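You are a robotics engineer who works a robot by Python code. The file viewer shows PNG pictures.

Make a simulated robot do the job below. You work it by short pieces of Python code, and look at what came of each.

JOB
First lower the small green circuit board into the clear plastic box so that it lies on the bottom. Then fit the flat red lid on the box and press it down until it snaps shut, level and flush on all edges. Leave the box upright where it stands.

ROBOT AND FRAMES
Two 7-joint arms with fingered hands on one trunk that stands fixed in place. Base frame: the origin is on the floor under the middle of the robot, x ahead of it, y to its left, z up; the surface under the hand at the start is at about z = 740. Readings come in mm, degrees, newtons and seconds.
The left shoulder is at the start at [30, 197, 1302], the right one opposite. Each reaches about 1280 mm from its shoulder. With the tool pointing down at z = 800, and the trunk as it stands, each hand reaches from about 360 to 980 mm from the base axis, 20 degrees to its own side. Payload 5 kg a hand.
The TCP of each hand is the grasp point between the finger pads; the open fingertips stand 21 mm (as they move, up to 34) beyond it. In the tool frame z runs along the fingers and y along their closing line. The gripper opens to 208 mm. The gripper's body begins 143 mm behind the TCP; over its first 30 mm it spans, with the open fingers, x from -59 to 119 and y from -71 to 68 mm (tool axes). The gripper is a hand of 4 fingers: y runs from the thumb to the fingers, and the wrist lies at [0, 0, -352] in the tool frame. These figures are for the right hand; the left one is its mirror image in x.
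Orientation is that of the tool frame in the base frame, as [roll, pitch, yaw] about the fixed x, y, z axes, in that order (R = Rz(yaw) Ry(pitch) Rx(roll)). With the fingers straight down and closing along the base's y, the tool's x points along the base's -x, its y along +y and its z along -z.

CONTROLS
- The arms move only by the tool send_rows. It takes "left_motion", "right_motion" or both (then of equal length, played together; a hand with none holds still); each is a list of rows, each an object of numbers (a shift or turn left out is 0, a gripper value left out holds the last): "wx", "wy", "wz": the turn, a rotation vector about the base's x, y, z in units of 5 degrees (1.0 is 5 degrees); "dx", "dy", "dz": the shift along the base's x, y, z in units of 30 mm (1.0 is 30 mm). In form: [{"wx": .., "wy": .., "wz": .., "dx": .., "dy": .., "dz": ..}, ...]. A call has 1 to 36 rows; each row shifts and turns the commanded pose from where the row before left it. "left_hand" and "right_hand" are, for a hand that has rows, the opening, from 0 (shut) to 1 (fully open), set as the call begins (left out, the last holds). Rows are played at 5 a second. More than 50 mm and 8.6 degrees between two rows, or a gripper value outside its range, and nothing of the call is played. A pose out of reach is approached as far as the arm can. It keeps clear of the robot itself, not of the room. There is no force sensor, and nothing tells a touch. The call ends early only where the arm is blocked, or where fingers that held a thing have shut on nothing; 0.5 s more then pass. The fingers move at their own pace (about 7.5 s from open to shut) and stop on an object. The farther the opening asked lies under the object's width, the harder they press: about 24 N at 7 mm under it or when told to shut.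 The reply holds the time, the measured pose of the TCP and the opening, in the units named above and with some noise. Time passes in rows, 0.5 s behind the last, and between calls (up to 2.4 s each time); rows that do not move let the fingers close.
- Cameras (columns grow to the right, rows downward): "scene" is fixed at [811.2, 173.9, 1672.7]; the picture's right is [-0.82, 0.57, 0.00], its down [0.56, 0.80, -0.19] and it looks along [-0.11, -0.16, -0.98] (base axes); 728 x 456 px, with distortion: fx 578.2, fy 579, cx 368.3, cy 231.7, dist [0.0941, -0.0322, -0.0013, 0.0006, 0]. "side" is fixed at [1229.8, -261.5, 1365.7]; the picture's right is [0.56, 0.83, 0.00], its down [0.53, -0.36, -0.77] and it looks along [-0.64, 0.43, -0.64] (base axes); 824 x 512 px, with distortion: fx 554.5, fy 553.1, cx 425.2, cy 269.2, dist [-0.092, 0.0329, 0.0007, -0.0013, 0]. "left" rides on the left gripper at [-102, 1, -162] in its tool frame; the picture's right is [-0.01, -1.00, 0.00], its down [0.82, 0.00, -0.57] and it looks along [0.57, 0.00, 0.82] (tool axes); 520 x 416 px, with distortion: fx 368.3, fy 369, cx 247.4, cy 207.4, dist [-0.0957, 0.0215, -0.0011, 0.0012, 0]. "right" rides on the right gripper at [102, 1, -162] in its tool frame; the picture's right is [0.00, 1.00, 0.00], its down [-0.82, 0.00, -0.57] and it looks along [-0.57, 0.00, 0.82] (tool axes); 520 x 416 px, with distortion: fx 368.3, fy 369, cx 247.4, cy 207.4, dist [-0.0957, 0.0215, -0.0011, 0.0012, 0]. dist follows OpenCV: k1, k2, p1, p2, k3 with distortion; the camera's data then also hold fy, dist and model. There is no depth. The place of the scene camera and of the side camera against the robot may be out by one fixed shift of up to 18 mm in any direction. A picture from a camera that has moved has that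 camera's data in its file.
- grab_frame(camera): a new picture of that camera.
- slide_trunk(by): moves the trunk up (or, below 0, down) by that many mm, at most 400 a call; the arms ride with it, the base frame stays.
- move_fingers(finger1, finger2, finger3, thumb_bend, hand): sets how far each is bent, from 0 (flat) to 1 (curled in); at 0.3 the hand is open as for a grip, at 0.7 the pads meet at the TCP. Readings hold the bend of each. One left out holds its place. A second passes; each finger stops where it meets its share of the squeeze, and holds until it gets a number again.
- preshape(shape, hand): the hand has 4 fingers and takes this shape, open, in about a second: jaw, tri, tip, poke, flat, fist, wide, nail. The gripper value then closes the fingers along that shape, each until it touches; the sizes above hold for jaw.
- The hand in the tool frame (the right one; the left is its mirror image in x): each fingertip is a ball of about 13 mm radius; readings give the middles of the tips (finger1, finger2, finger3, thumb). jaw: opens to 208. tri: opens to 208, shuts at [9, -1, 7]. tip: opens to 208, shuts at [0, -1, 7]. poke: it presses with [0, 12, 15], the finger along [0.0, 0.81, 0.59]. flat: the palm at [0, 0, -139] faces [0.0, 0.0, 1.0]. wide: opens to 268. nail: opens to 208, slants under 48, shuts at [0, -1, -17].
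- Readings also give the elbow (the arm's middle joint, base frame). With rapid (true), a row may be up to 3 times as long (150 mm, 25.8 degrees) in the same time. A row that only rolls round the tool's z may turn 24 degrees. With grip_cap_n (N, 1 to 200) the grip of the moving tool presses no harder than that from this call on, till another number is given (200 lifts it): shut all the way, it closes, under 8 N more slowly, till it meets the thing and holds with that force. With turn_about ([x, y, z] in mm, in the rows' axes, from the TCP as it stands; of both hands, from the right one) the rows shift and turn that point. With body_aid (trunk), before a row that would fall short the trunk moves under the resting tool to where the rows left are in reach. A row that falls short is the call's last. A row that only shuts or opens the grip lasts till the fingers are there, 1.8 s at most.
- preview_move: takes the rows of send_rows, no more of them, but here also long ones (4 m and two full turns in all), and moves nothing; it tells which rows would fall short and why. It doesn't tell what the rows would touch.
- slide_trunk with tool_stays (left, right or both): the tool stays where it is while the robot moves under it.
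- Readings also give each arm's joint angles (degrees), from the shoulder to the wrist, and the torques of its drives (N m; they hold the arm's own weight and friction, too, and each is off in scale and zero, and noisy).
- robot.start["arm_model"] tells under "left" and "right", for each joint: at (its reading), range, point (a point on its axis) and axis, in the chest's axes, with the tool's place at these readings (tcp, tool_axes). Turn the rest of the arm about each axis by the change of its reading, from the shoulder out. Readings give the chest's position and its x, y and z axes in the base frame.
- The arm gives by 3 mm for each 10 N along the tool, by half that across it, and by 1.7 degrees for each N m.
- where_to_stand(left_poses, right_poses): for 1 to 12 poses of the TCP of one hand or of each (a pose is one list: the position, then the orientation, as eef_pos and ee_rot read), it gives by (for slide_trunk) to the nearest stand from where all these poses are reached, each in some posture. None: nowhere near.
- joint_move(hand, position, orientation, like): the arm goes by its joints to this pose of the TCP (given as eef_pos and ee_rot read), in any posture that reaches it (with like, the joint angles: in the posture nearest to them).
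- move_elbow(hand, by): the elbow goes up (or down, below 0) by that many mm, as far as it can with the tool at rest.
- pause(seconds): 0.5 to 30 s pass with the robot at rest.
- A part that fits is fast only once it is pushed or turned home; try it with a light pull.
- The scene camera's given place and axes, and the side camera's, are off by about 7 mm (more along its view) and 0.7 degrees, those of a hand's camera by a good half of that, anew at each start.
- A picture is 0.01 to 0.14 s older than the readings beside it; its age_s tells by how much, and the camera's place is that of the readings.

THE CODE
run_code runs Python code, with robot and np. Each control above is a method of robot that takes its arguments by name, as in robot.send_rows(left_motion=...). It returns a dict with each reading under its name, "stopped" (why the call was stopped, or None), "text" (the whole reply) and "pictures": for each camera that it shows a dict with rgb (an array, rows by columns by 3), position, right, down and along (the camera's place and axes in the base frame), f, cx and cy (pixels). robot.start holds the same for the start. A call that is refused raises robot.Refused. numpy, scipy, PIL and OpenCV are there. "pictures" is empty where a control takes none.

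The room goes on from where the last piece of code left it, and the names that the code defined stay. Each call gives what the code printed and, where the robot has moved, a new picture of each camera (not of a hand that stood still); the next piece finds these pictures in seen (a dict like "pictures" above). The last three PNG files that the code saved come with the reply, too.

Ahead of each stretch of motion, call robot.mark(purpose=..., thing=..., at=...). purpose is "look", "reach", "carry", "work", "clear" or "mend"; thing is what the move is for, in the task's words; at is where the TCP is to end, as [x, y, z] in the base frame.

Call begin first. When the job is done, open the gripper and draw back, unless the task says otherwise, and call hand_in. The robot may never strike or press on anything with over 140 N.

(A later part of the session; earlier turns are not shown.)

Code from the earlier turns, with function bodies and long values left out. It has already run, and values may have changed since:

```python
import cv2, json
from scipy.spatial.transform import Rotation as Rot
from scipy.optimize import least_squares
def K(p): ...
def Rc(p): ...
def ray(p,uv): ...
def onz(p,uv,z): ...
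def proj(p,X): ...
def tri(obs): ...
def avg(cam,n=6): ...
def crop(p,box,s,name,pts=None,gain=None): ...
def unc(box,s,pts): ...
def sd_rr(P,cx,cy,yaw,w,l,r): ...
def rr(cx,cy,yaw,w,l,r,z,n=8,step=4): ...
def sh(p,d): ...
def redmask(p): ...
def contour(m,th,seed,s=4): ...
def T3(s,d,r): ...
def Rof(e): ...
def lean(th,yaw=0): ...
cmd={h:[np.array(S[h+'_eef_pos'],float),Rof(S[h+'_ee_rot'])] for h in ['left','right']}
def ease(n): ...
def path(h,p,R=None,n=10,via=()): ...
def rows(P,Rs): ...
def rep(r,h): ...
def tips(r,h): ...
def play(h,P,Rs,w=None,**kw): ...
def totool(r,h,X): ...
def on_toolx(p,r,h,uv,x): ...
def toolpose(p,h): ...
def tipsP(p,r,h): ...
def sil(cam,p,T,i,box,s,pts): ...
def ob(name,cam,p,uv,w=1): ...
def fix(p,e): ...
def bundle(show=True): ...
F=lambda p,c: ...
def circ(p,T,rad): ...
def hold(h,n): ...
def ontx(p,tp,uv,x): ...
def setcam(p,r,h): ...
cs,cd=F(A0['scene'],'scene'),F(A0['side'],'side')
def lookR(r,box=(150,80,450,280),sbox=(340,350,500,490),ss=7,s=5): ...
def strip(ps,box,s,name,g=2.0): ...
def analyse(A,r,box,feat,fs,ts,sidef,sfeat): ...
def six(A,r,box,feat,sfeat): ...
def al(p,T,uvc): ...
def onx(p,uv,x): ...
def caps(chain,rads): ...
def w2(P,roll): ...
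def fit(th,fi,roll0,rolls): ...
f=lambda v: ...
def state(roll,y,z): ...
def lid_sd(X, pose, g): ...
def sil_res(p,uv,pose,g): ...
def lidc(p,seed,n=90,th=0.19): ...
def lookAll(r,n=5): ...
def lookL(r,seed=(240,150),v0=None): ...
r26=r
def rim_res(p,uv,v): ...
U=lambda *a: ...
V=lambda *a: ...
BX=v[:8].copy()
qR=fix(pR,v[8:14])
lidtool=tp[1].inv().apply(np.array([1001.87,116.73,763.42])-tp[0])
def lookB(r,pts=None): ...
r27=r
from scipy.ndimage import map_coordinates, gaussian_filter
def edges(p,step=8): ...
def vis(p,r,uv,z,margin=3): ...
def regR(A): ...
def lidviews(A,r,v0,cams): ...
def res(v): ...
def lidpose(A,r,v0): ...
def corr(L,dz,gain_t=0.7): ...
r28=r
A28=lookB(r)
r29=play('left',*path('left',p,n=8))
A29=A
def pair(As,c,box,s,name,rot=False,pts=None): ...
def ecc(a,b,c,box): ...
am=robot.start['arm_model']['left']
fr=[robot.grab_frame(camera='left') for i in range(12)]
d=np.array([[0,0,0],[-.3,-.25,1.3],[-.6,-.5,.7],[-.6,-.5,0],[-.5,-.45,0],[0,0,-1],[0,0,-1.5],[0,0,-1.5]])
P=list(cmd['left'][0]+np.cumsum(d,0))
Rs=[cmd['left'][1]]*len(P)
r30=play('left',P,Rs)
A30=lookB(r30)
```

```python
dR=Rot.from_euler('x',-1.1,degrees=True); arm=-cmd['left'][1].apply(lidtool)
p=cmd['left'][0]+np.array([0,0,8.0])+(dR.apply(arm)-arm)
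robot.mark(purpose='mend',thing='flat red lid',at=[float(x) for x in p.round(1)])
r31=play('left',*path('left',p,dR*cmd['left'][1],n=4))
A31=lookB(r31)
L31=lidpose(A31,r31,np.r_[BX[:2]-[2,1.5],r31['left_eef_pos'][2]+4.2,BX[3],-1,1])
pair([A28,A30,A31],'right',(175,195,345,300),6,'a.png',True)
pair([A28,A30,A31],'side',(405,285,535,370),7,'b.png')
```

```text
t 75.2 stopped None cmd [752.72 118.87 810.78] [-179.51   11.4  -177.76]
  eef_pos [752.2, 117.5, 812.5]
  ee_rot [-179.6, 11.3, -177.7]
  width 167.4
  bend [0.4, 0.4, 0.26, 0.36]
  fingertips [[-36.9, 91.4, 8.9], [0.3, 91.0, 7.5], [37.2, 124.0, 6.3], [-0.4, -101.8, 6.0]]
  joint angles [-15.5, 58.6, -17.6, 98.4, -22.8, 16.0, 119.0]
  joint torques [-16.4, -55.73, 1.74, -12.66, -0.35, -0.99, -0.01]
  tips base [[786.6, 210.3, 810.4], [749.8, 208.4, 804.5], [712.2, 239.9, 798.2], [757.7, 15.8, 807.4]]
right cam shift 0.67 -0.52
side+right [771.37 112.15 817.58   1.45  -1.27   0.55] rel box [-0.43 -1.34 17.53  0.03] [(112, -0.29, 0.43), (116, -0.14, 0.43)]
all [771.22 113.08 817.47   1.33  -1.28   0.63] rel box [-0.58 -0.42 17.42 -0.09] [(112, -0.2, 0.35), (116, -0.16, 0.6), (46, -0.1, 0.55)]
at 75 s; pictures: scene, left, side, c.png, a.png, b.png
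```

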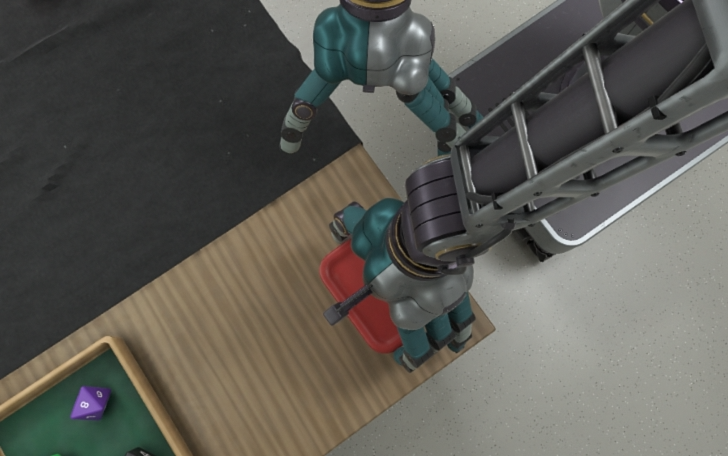

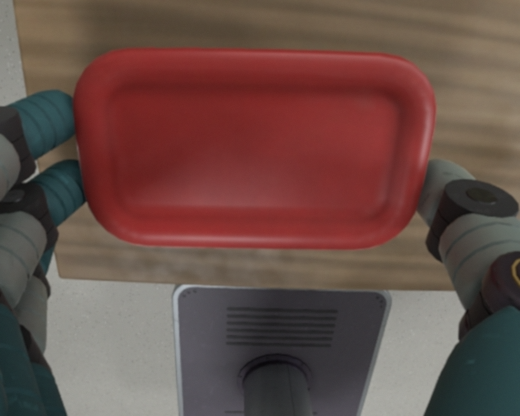

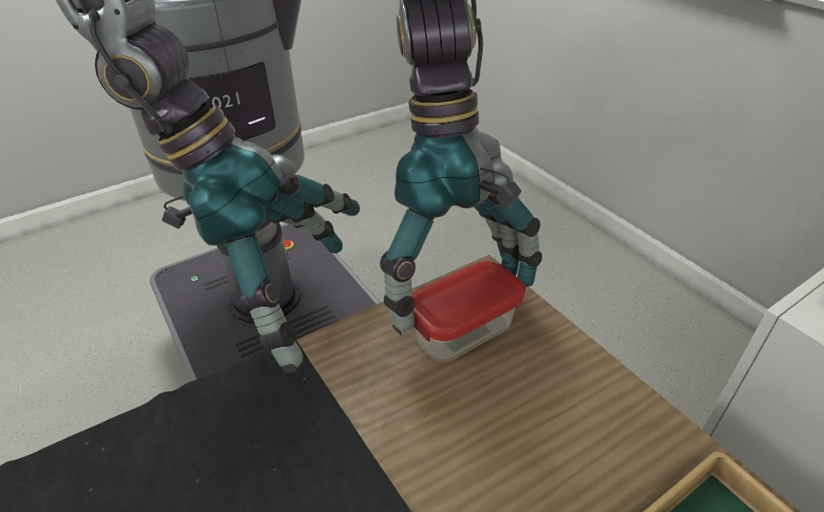

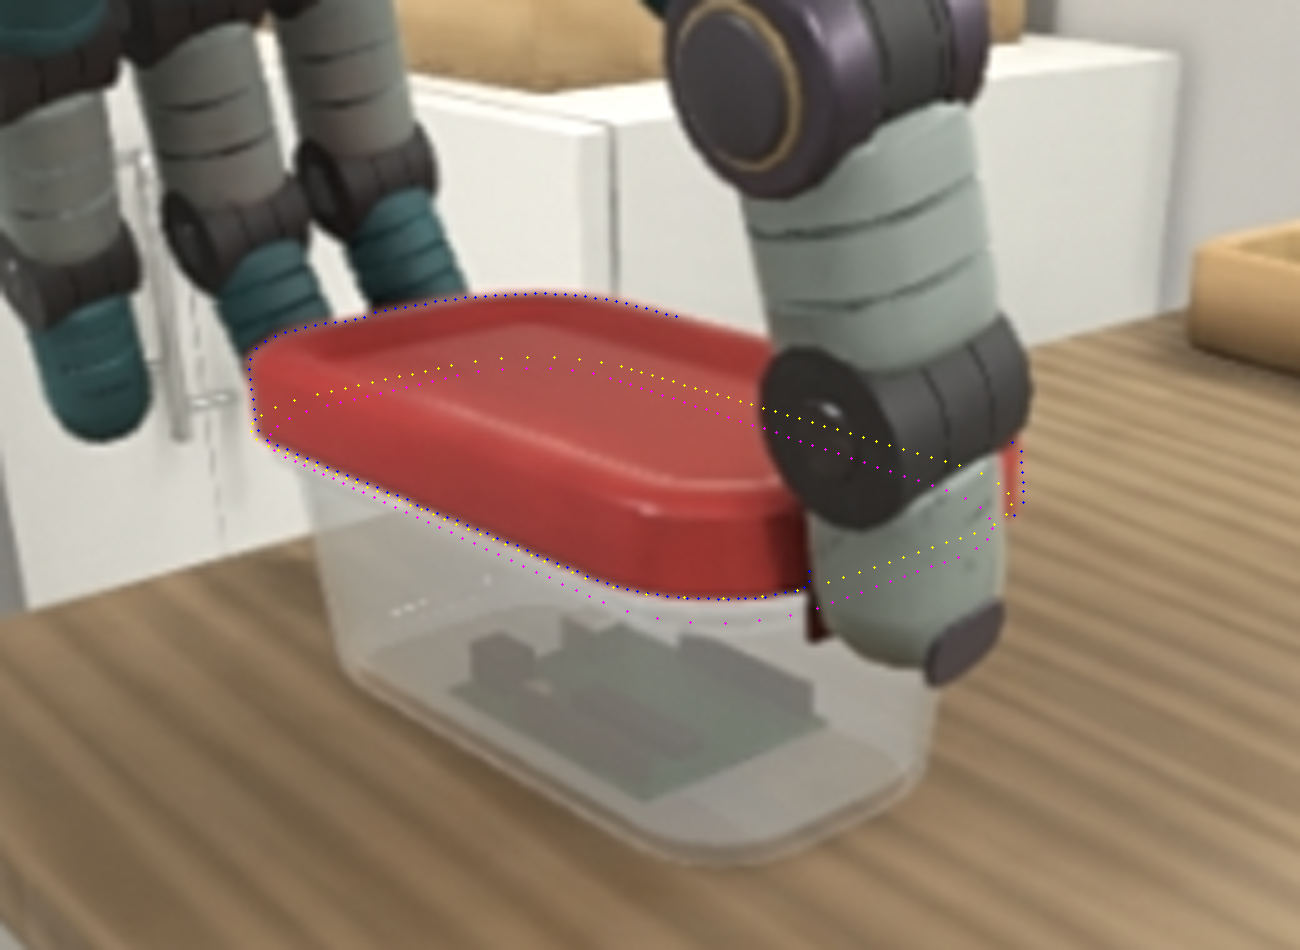

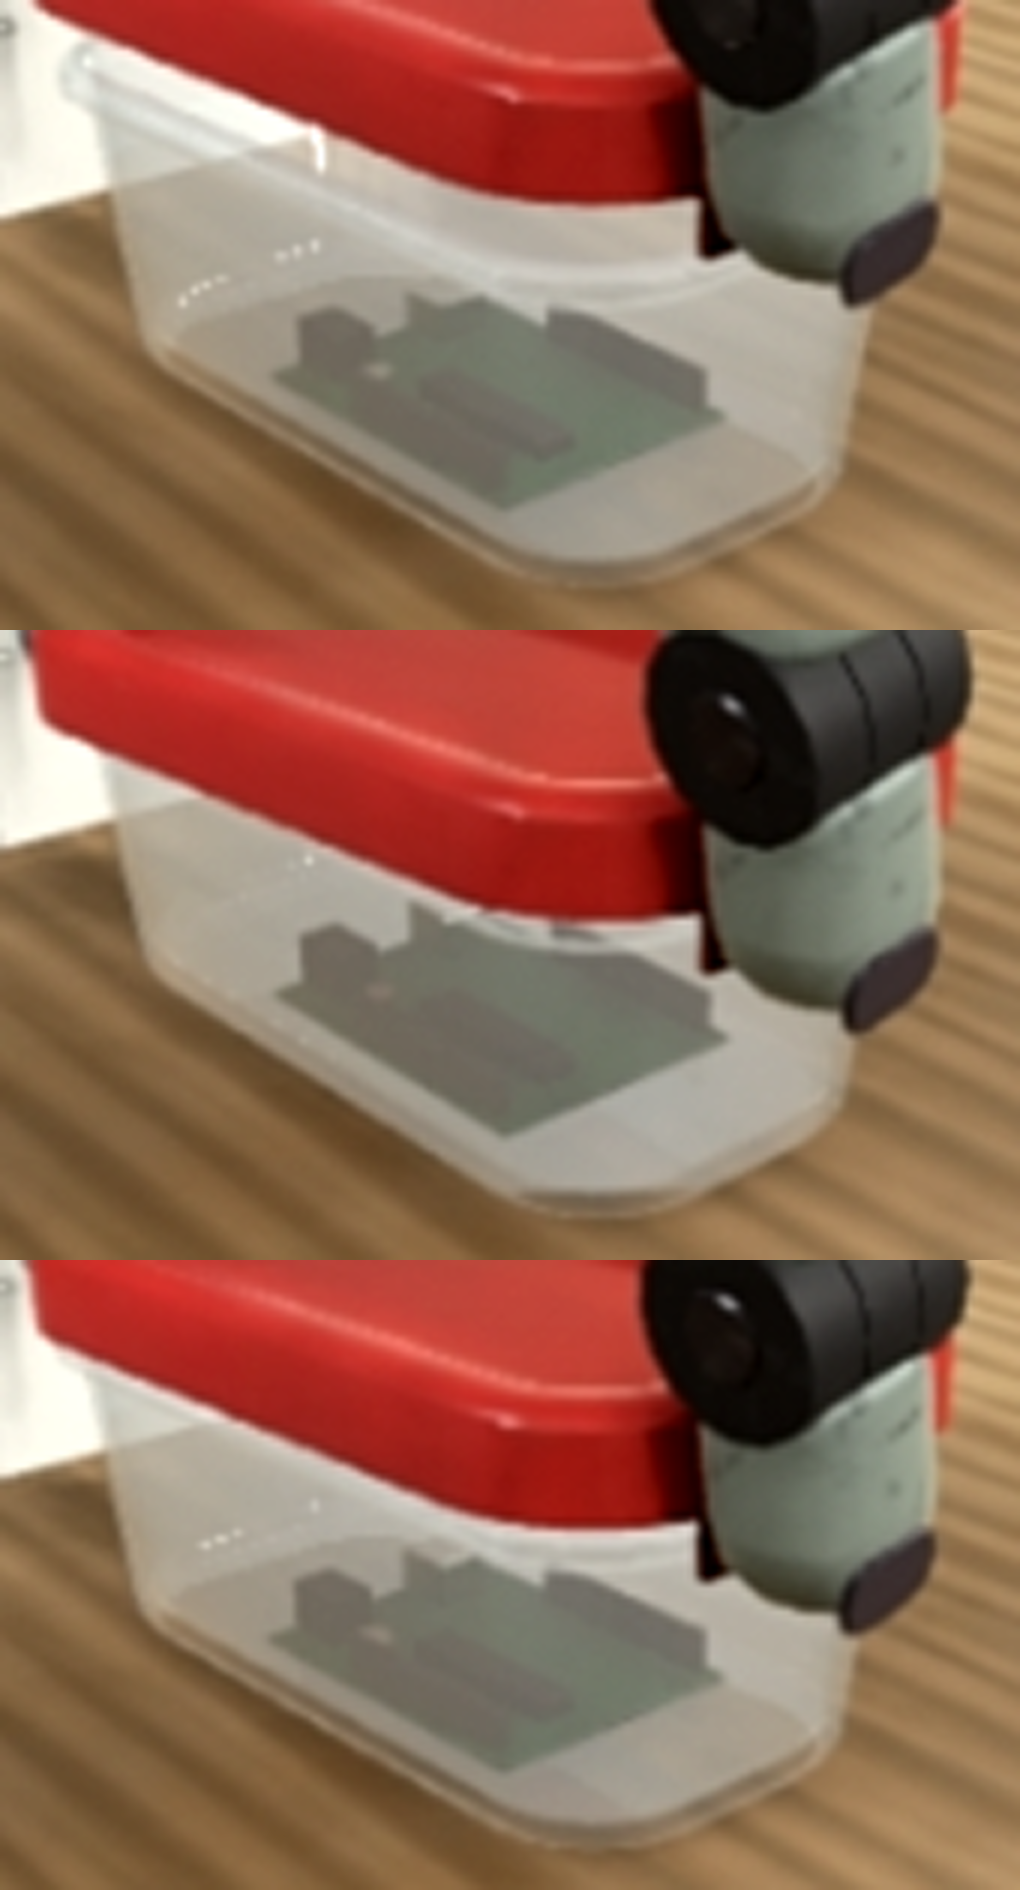

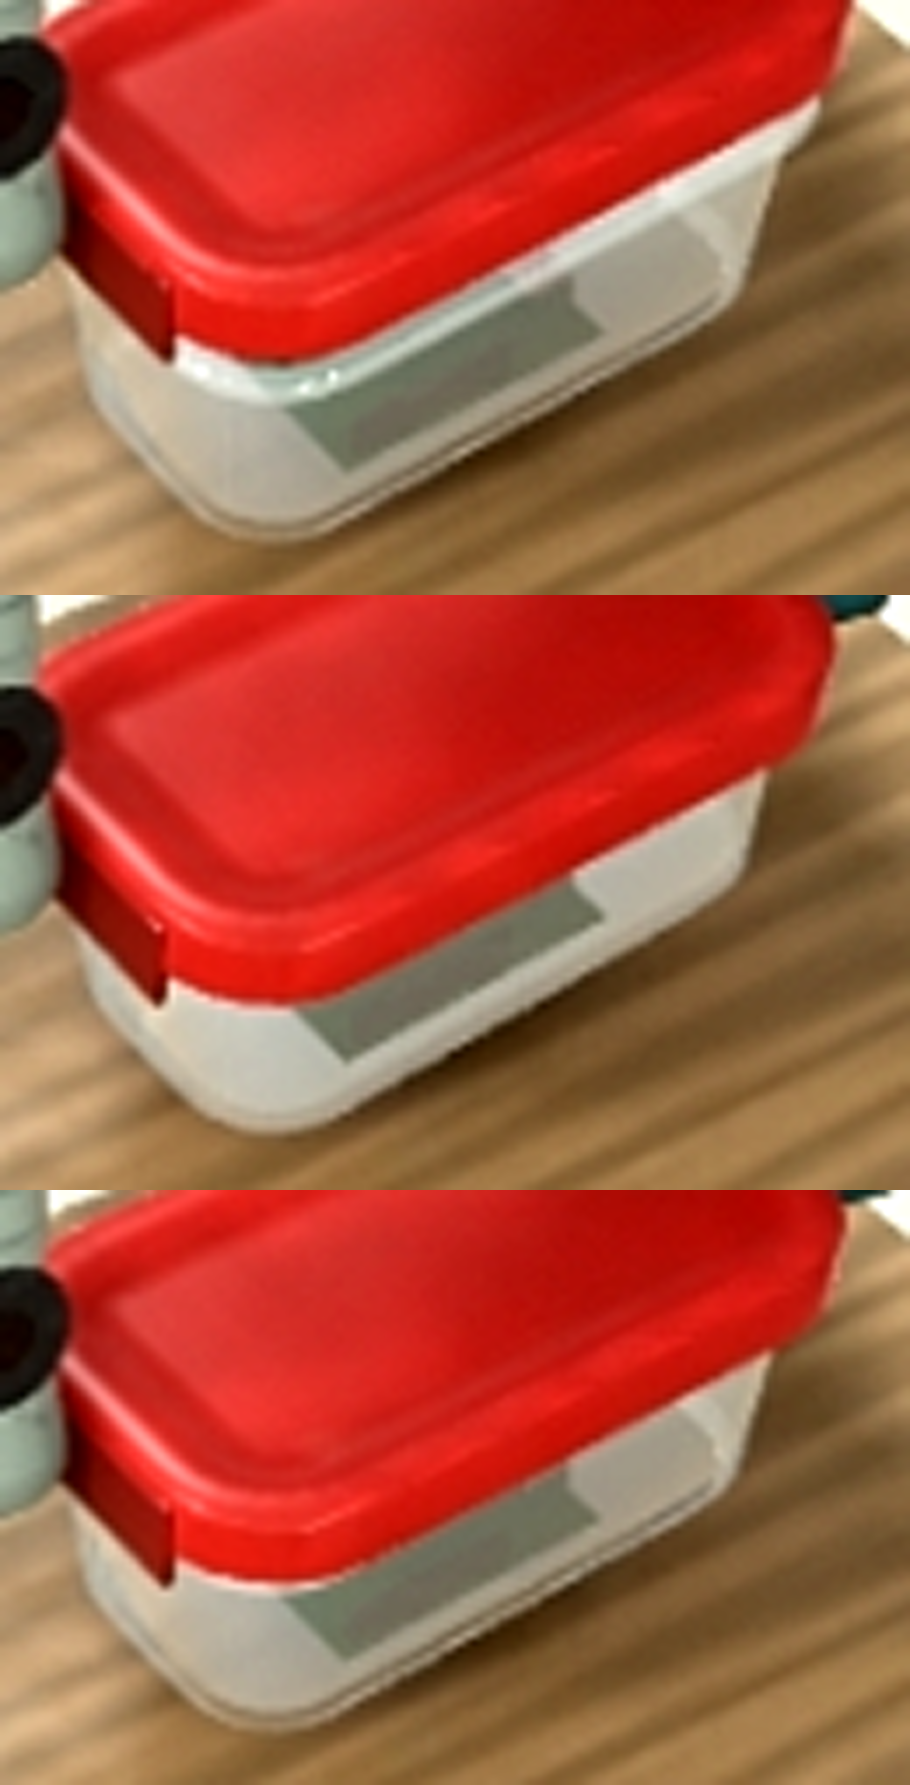

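```python
B31={c:avg(c,16) for c in ['side','right','scene','left']}
def lum(p): return cv2.cvtColor(p['rgb'],cv2.COLOR_RGB2GRAY).astype(float)
def boxmove(Aa,Ab,verbose=True):
    # planar motion of the box floor (x,y,yaw) from photometric match on the floor plane
    qa,qb=regR(Aa),regR(Ab)
    gx,gy=np.meshgrid(np.arange(-42,43,1.),np.arange(-78,79,1.)); Pn=np.c_[gx.ravel(),gy.ravel(),np.zeros(gx.size)]
    sd=sd_rr(Pn,0,0,0,76,148,20); Pn=Pn[sd<2]
    def W(v,P): return Rot.from_euler('z',BX[3]+v[2],degrees=True).apply(P)+[BX[0]+v[0],BX[1]+v[1],743]
    items=[]
    for c,pa,pb in (('side',cd,cd),('right',qa,qb)):
        ia,ib=[gaussian_filter(lum(x[c]),0.6)-gaussian_filter(lum(x[c]),2.0) for x in (Aa,Ab)]
        ua=proj(pa,W([0,0,0],Pn))
        bad=cv2.dilate(((redmask(Aa[c])>0.16)|(redmask(Ab[c])>0.16)).astype(np.uint8),np.ones((15 if c=='right' else 9,)*2,np.uint8))
        if c=='right': bad[230:300,180:232]=1
        ok=bad[ua[:,1].round().astype(int),ua[:,0].round().astype(int)]==0
        items.append((map_coordinates(ia,ua[ok][:,::-1].T,order=3),ib,pb,Pn[ok]))
    out=[]
    for n,sel in (('side',items[:1]),('right',items[1:]),('both',items)):
        o=least_squares(lambda v: np.concatenate([map_coordinates(ib,proj(pb,W(v,P))[:,::-1].T,order=3)-a for a,ib,pb,P in sel]),[0.01,0.01,0.01],loss='soft_l1',f_scale=1,diff_step=None,x_scale=1,jac='3-point')
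        print(n,o.x,[len(s[0]) for s in sel]); out.append(o.x)
    return out[-1]
mv=boxmove(A28,B31)
L31=lidpose(B31,r31,L31)
pair([B31],'right',(175,225,350,325),8,'a.png',True)
pair([B31],'side',(400,245,535,370),10,'b.png')
pair([B31],'scene',(305,225,425,365),9,'c.png')
```

```text
right cam shift -0.13 -0.3
right cam shift 0.68 -0.54
side [-0.94 -0.45  0.67] [4383]
right [ 0.17 -0.65  0.44] [10467]
both [-0.09 -0.67  0.46] [4383, 10467]
right cam shift 0.68 -0.54
side+right [771.39 112.35 817.59   1.56  -1.2    0.48] rel box [-0.4  -1.14 17.54  0.15] [(114, -0.26, 0.38), (117, -0.19, 0.54)]
all [771.22 113.08 817.5    1.34  -1.3    0.58] rel box [-0.57 -0.42 17.45 -0.07] [(114, -0.18, 0.34), (117, -0.19, 0.67), (46, -0.09, 0.55)]
at 75 s; pictures: a.png, b.png, c.png
```

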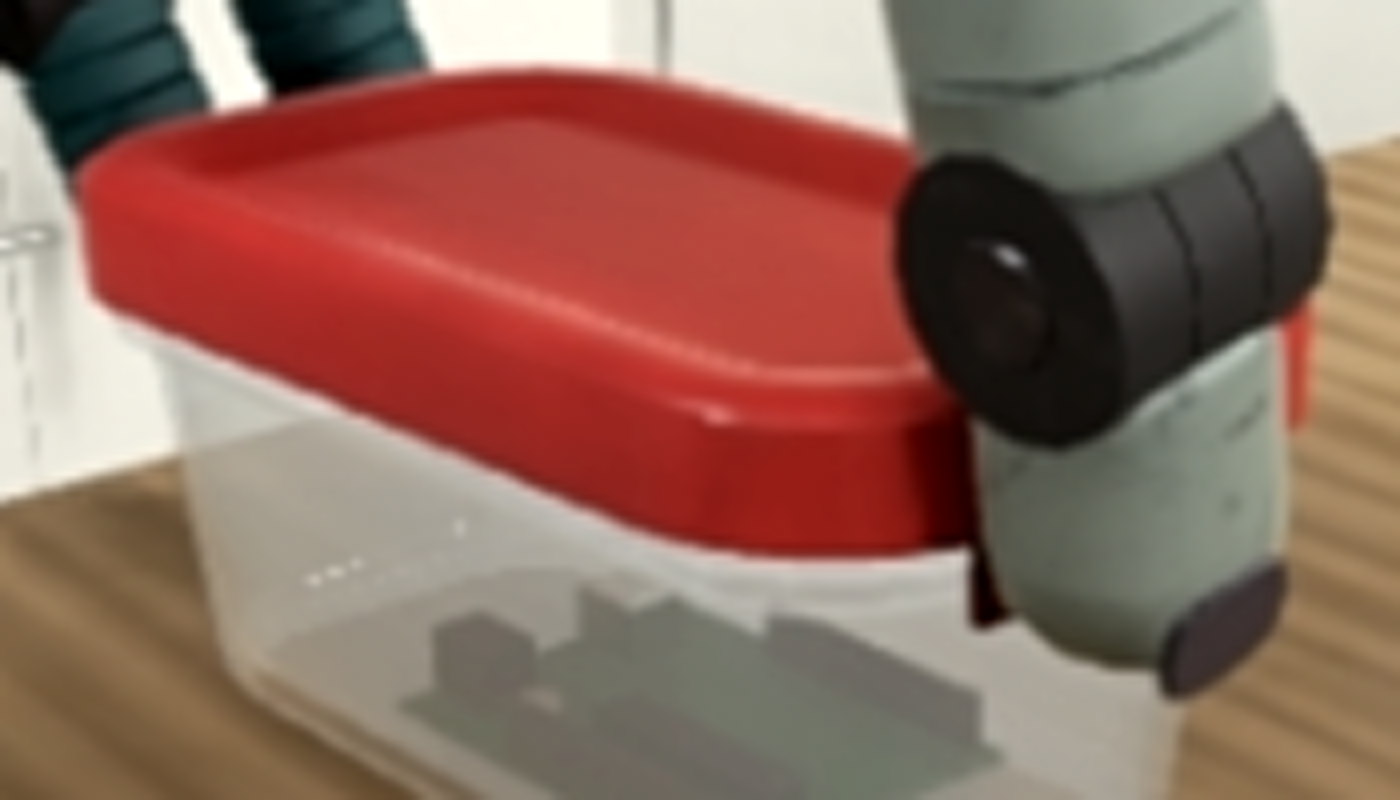

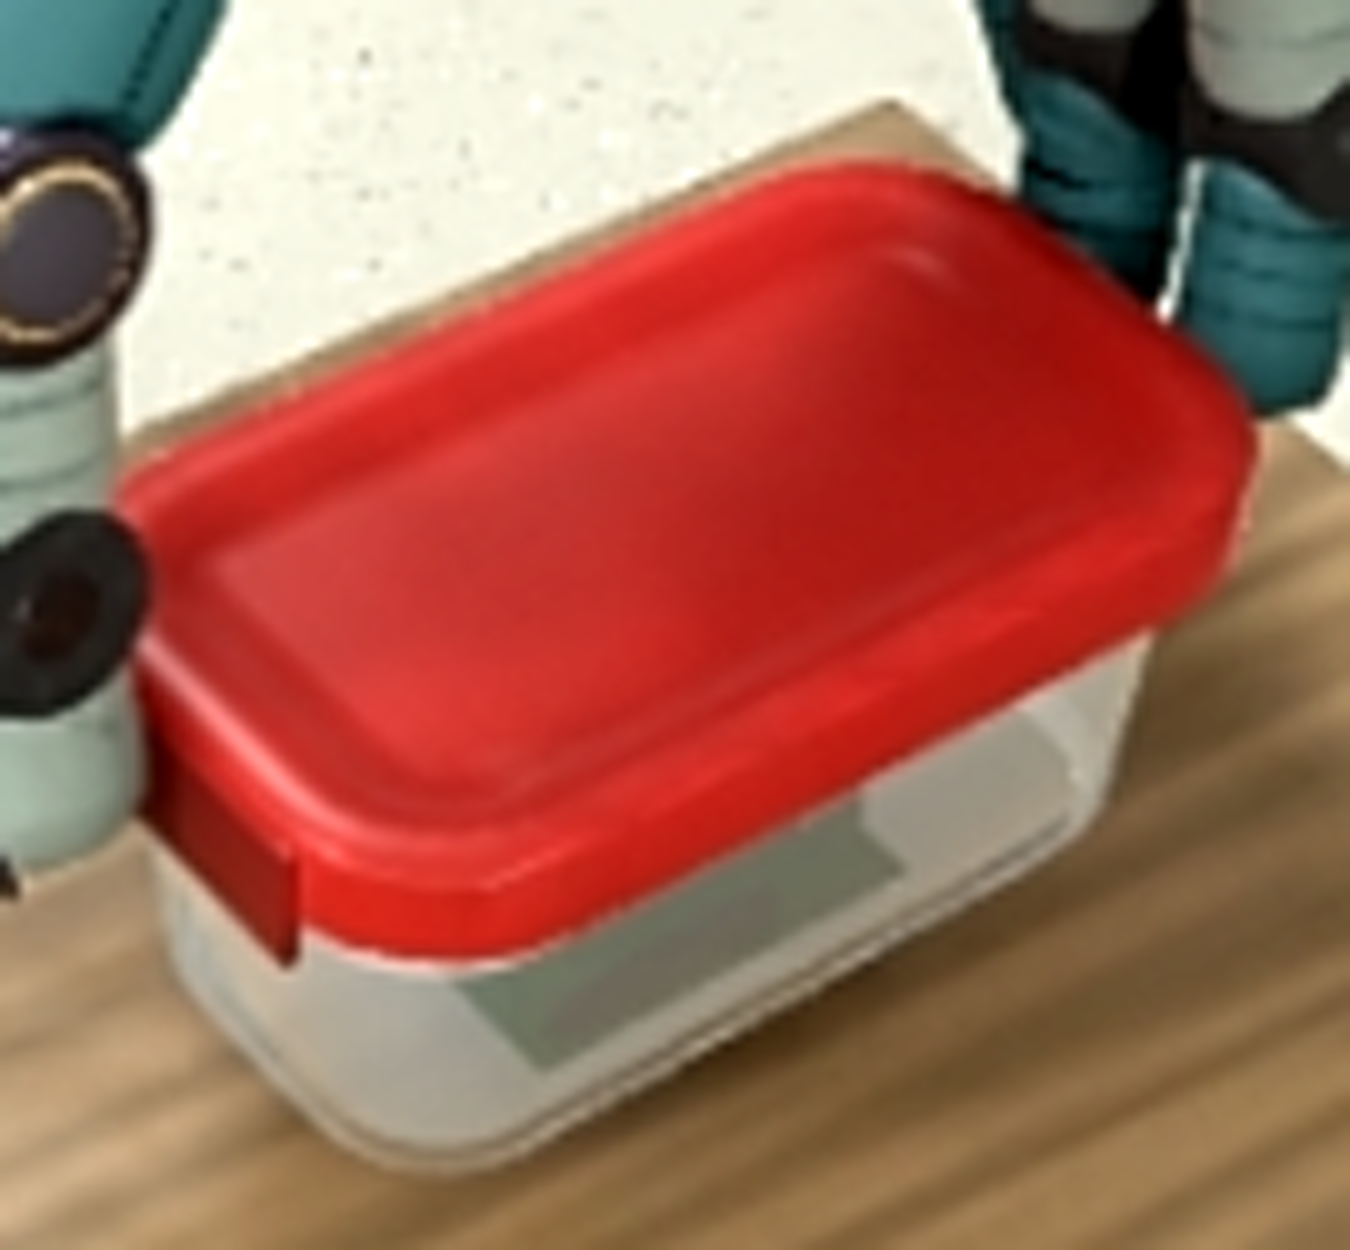

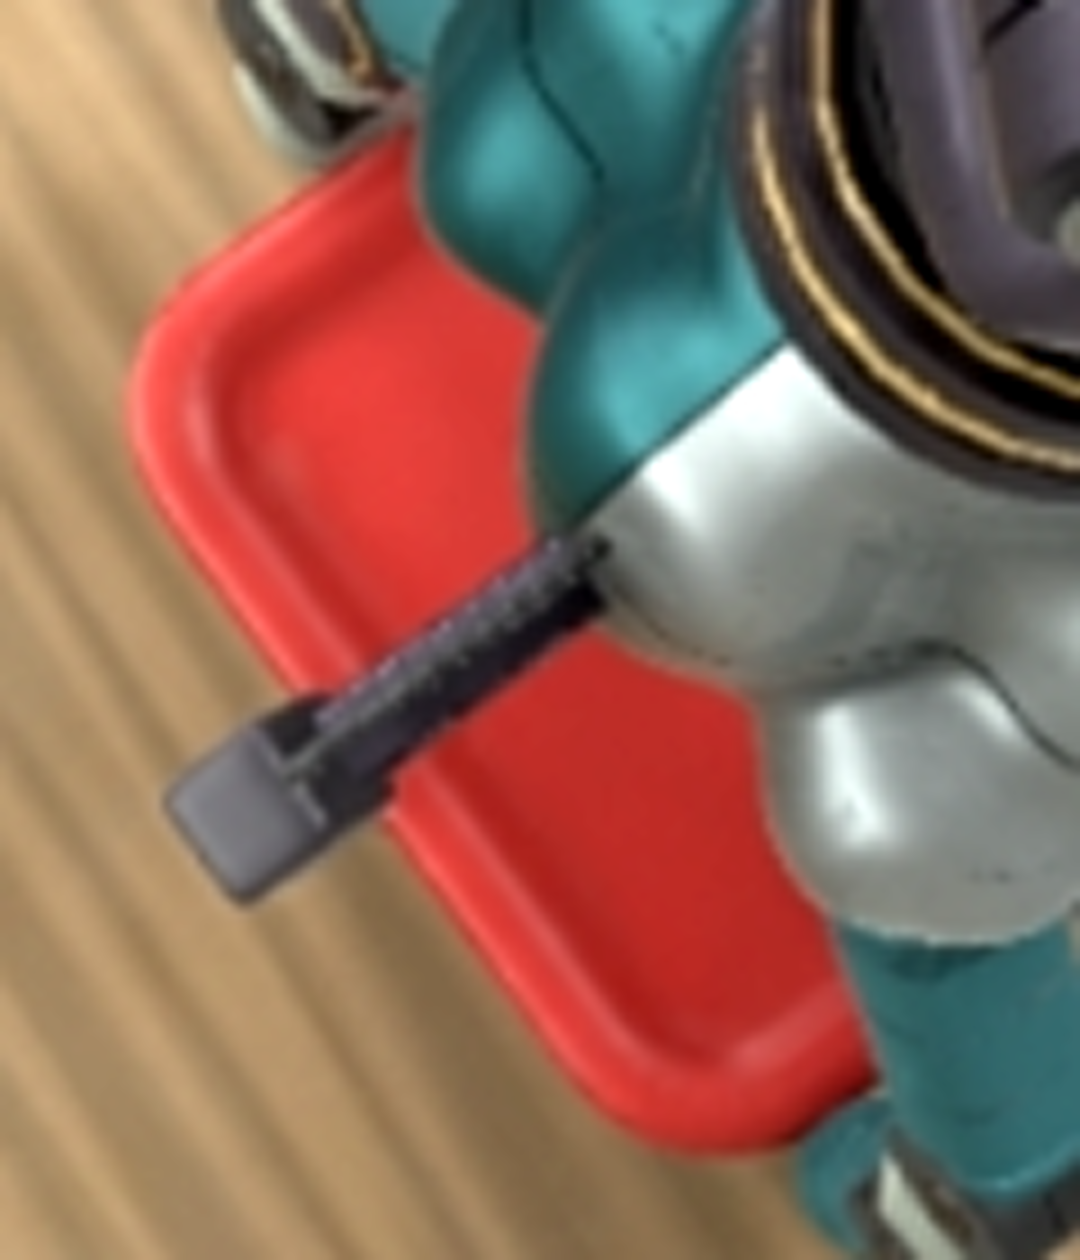

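```python
def lidseq(steps):
    # steps: rows of (dx,dy,dz,rx,ry,rz) about the lid's top centre
    P=[cmd['left'][0]]; Rs=[cmd['left'][1]]
    for s in np.array(steps,float):
        dR=Rot.from_euler('xyz',s[3:],degrees=True); arm=-Rs[-1].apply(lidtool)
        P.append(P[-1]+s[:3]+dR.apply(arm)-arm); Rs.append(dR*Rs[-1])
    return P,Rs
P,Rs=lidseq([[0.2,0,-.6,0,.6,.2],[0.2,0,-.7,0,.7,.2],[-.3,-.3,-.2,0,0,0],[-.6,-.7,0,0,0,0],[-.6,-.7,0,0,0,0],[-.3,-.3,0,0,0,0]])
robot.mark(purpose='mend',thing='flat red lid',at=[float(x) for x in P[-1].round(1)])
r32=play('left',P,Rs)
A32=lookB(r32)
L32=lidpose(A32,r32,np.r_[L31[:3]+[-1.5,-2,-1.5],1.7,-1.3,1.8])
mv=boxmove(A28,A32)
pair([B31,A32],'right',(175,195,345,320),6,'a.png',True)
pair([B31,A32],'side',(405,255,535,370),7,'b.png')
```

```text
t 76.8 stopped None cmd [751.29 116.74 809.7 ] [-179.56   10.11 -177.37]
  eef_pos [748.5, 115.0, 811.2]
  ee_rot [-179.5, 9.9, -177.8]
  width 167.4
  bend [0.4, 0.4, 0.26, 0.36]
  fingertips [[-36.9, 91.4, 8.9], [0.3, 91.0, 7.5], [37.2, 124.0, 6.3], [-0.4, -101.8, 6.0]]
  joint angles [-14.6, 58.7, -16.4, 97.5, -22.4, 17.9, 118.3]
  joint torques [-16.09, -57.01, 2.86, -13.07, -0.32, -0.87, -0.19]
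  tips base [[783.0, 207.7, 808.0], [746.1, 205.9, 803.0], [708.4, 237.5, 797.5], [753.7, 13.3, 806.2]]
right cam shift 0.18 -1.26
side+right [769.48 109.61 816.89   1.79  -1.55   1.24] rel box [-2.31 -3.88 16.85  0.37] [(114, -0.17, 0.39), (117, 0.01, 0.56)]
all [769.26 110.26 816.55   1.43  -1.4    1.56] rel box [-2.53 -3.24 16.51  0.02] [(114, -0.28, 0.41), (117, -0.11, 0.57), (48, -0.36, 0.58)]
right cam shift -0.13 -0.3
right cam shift 0.18 -1.26
side [-2.22 -2.95  0.67] [4314]
right [-0.49 -1.67  0.52] [10062]
both [-0.8  -1.97  0.59] [4314, 10062]
at 77 s; pictures: scene, side, c.png, a.png, b.png
```

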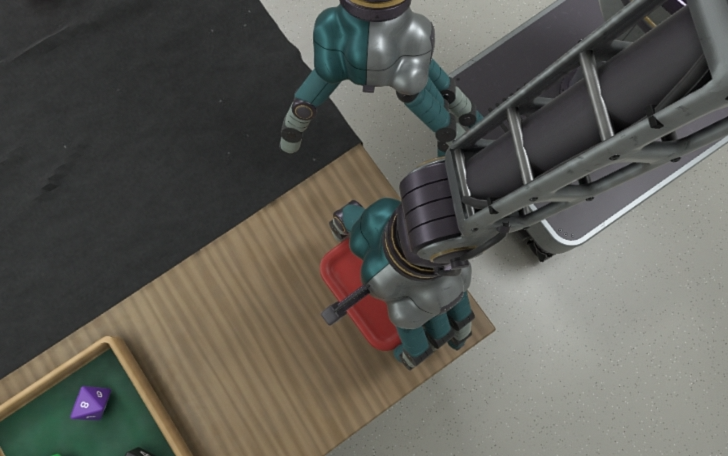

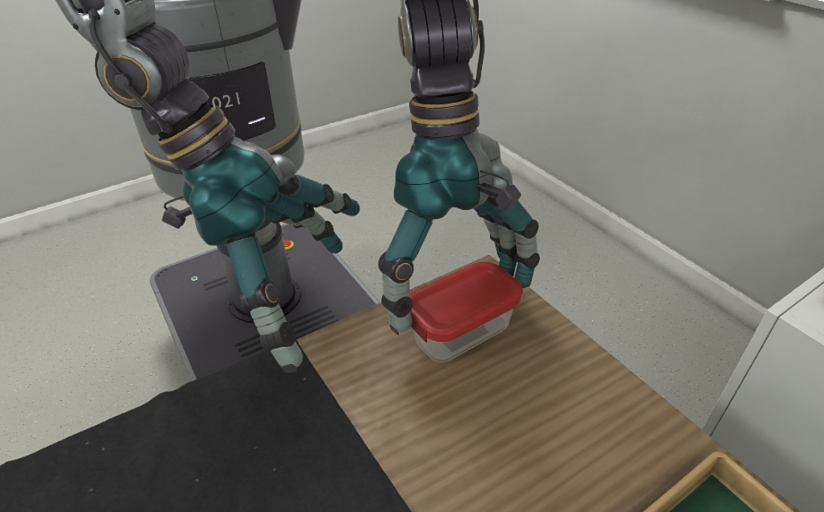

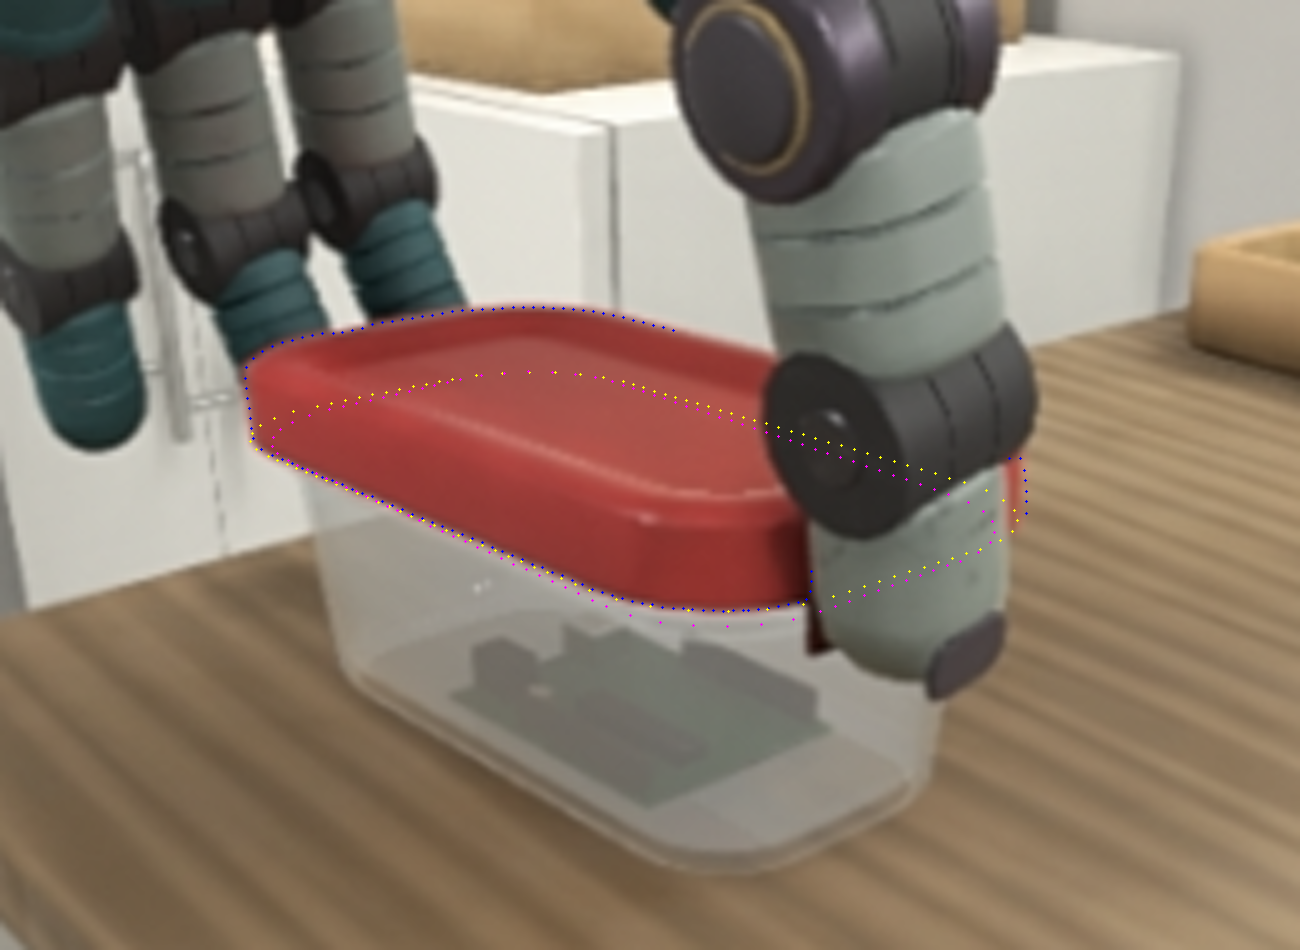

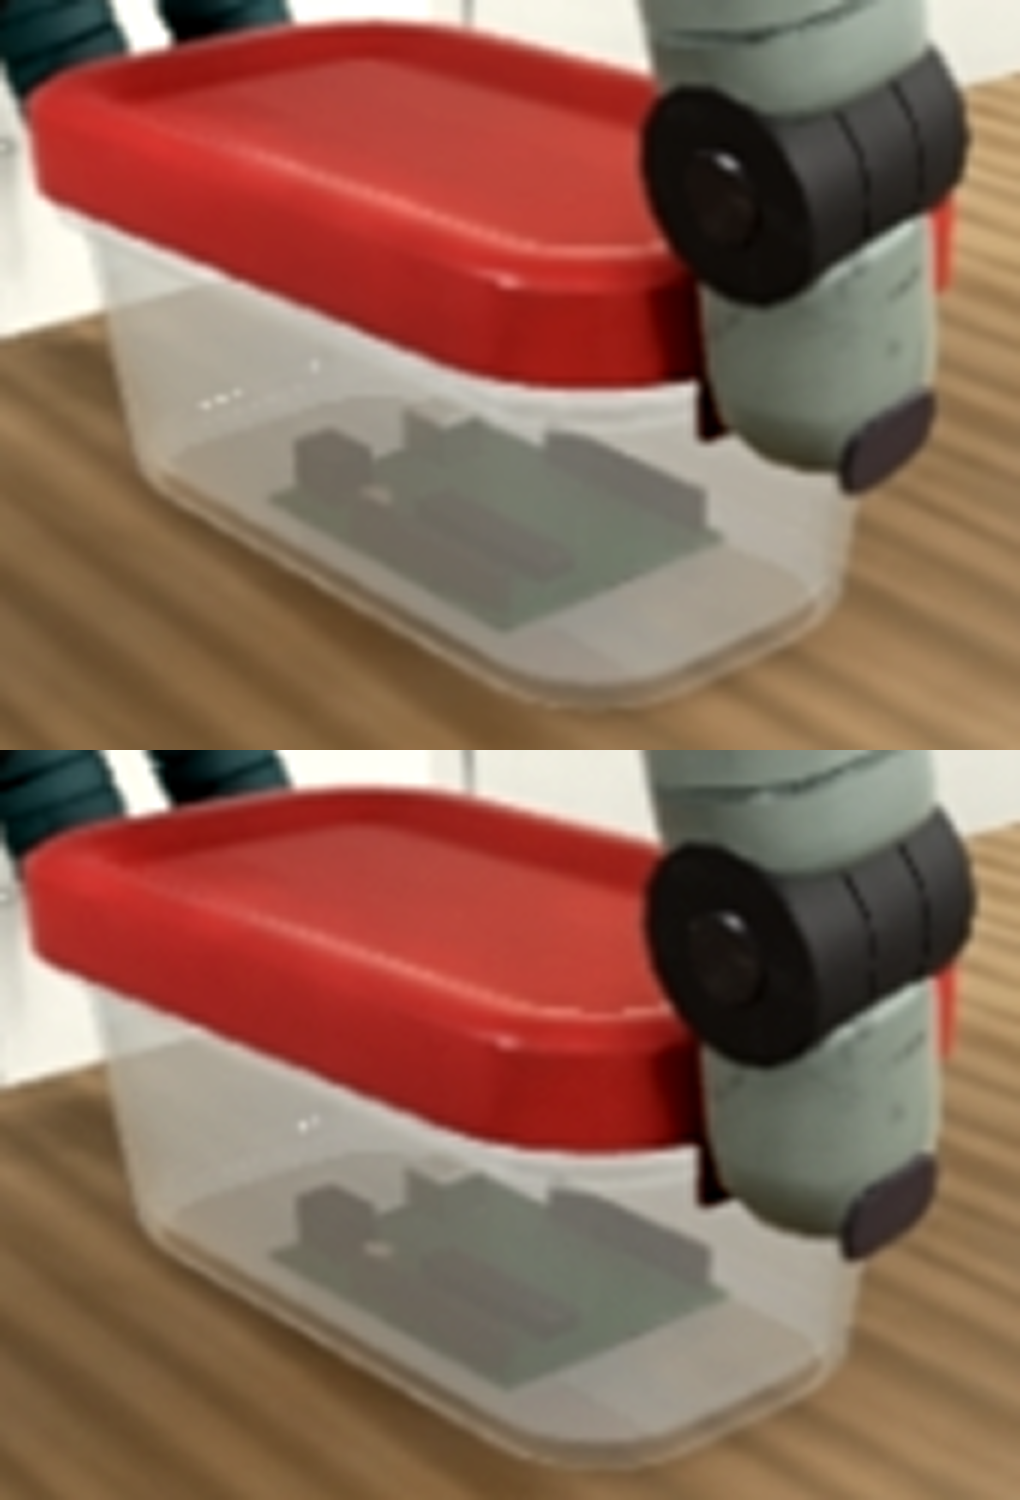

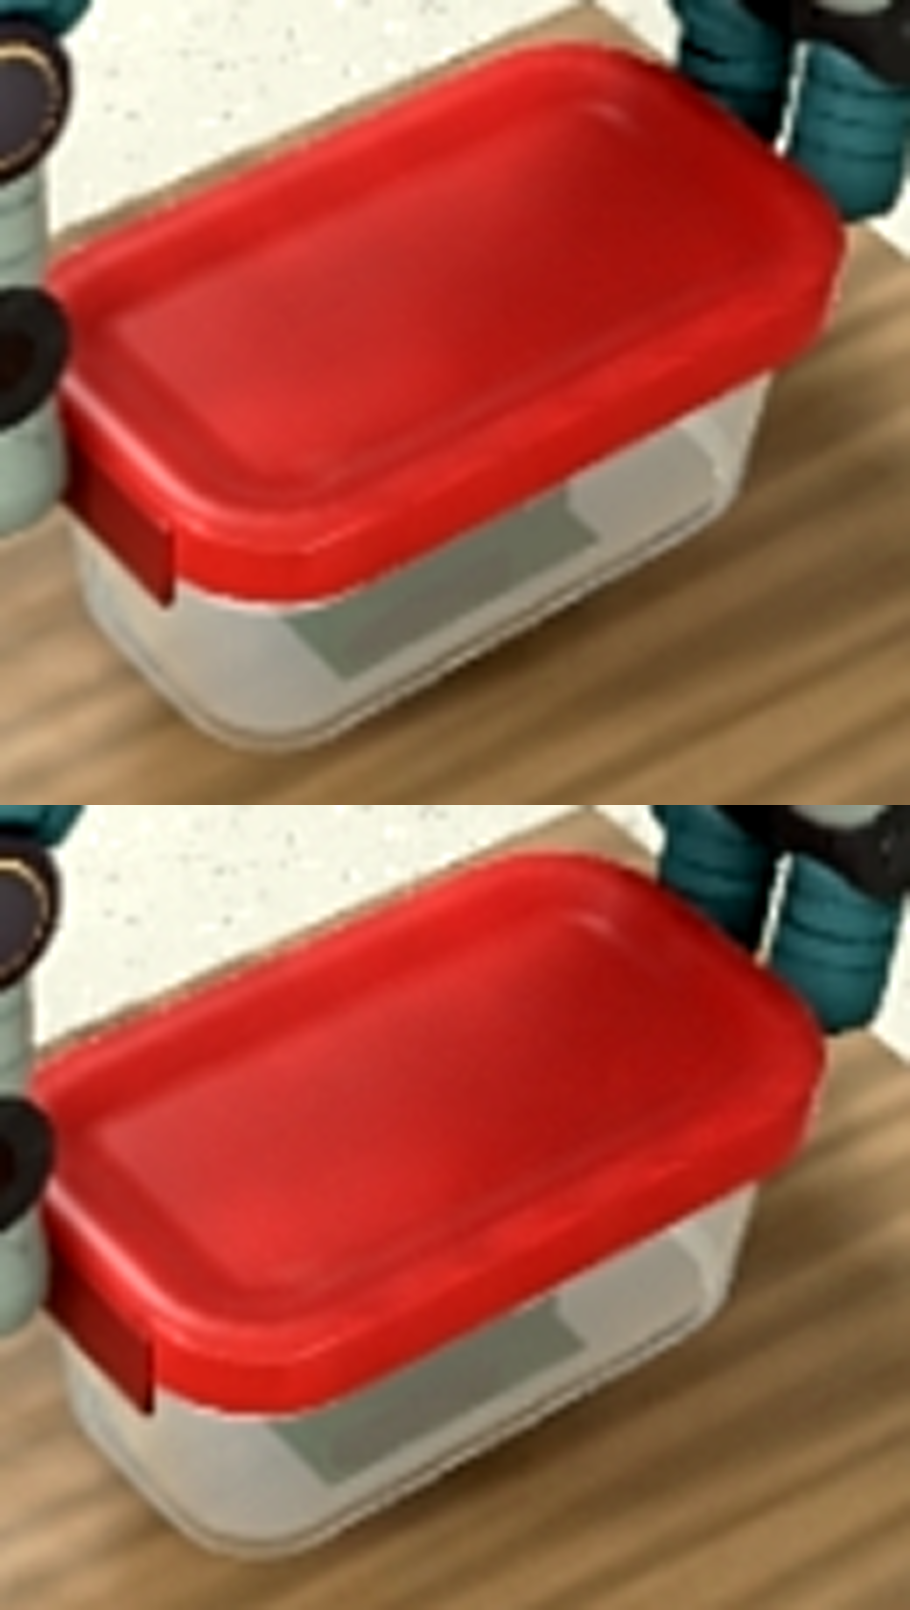

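```python
def regR(A):
    out=[]
    for (x0,y0,x1,y1) in ((135,290,180,372),(345,225,390,272),(140,200,190,280)):
        g=lambda p: cv2.cvtColor(p['rgb'][y0:y1,x0:x1],cv2.COLOR_RGB2GRAY).astype(np.float32)
        try:
            cc,W=cv2.findTransformECC(g(A28['right']),g(A['right']),np.eye(2,3,dtype=np.float32),cv2.MOTION_TRANSLATION,(3,100,1e-6),None,3); out.append((cc,W[:,2]))
        except Exception: out.append((0,np.zeros(2)))
    du,dv=(out[0][1] if out[0][0]>0.98 else np.zeros(2))+np.array([-0.13,-0.3]); q=dict(qR); q['cx']+=du; q['cy']+=dv; print('right cam shift',round(du,2),round(dv,2),round(out[0][0],3)); return q
P,Rs=lidseq([[-.2,0,-.9,.35,-.35,.05],[-.2,0,-1.3,.45,-.5,.05],[0,0,-1.4,.45,-.5,0],[0,0,-1.2,0,0,0],[0,0,-.8,0,0,0]])
robot.mark(purpose='carry',thing='flat red lid',at=[float(x) for x in P[-1].round(1)])
r33=play('left',P,Rs)
A33=lookB(r33)
L33=lidpose(A33,r33,np.r_[L32[:2],r33['left_eef_pos'][2]+5,1.7,-.5,.8])
mv=boxmove(A28,A33)
pair([A32,A33],'right',(175,195,345,320),6,'a.png',True)
pair([A32,A33],'side',(405,255,535,370),7,'b.png')
```

```text
t 78.0 stopped None cmd [750.89 116.71 803.72] [ 179.23   11.51 -177.5 ]
  eef_pos [750.1, 115.6, 810.3]
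  ee_rot [-180.0, 11.4, -177.4]
  width 167.2
  bend [0.4, 0.4, 0.26, 0.36]
  fingertips [[-36.9, 91.4, 8.9], [0.3, 91.0, 7.5], [37.2, 124.0, 6.3], [-0.4, -101.8, 6.0]]
  joint angles [-16.4, 59.1, -18.3, 98.5, -22.5, 15.6, 119.8]
  joint torques [-14.17, -47.81, 2.05, -9.75, -0.43, -0.45, -0.16]
  tips base [[783.8, 208.6, 808.9], [747.2, 206.6, 802.9], [709.3, 237.9, 796.8], [756.3, 14.0, 804.5]]
right cam shift -0.13 -0.3 0.979
side+right [769.34 110.13 815.26   2.25  -1.29   0.43] rel box [-2.46 -3.37 15.22  0.83] [(114, -0.18, 0.35), (111, -0.09, 0.4)]
all [769.37 110.82 815.1    1.85  -1.24   0.57] rel box [-2.43 -2.67 15.05  0.43] [(114, -0.16, 0.37), (111, -0.13, 0.44), (47, 0.1, 0.53)]
right cam shift -0.13 -0.3 1.0
right cam shift -0.13 -0.3 0.979
side [-2.96 -3.    1.07] [4173]
right [-1.21 -3.05  0.39] [9873]
both [-1.88 -3.19  0.53] [4173, 9873]
at 78 s; pictures: scene, side, c.png, a.png, b.png
```

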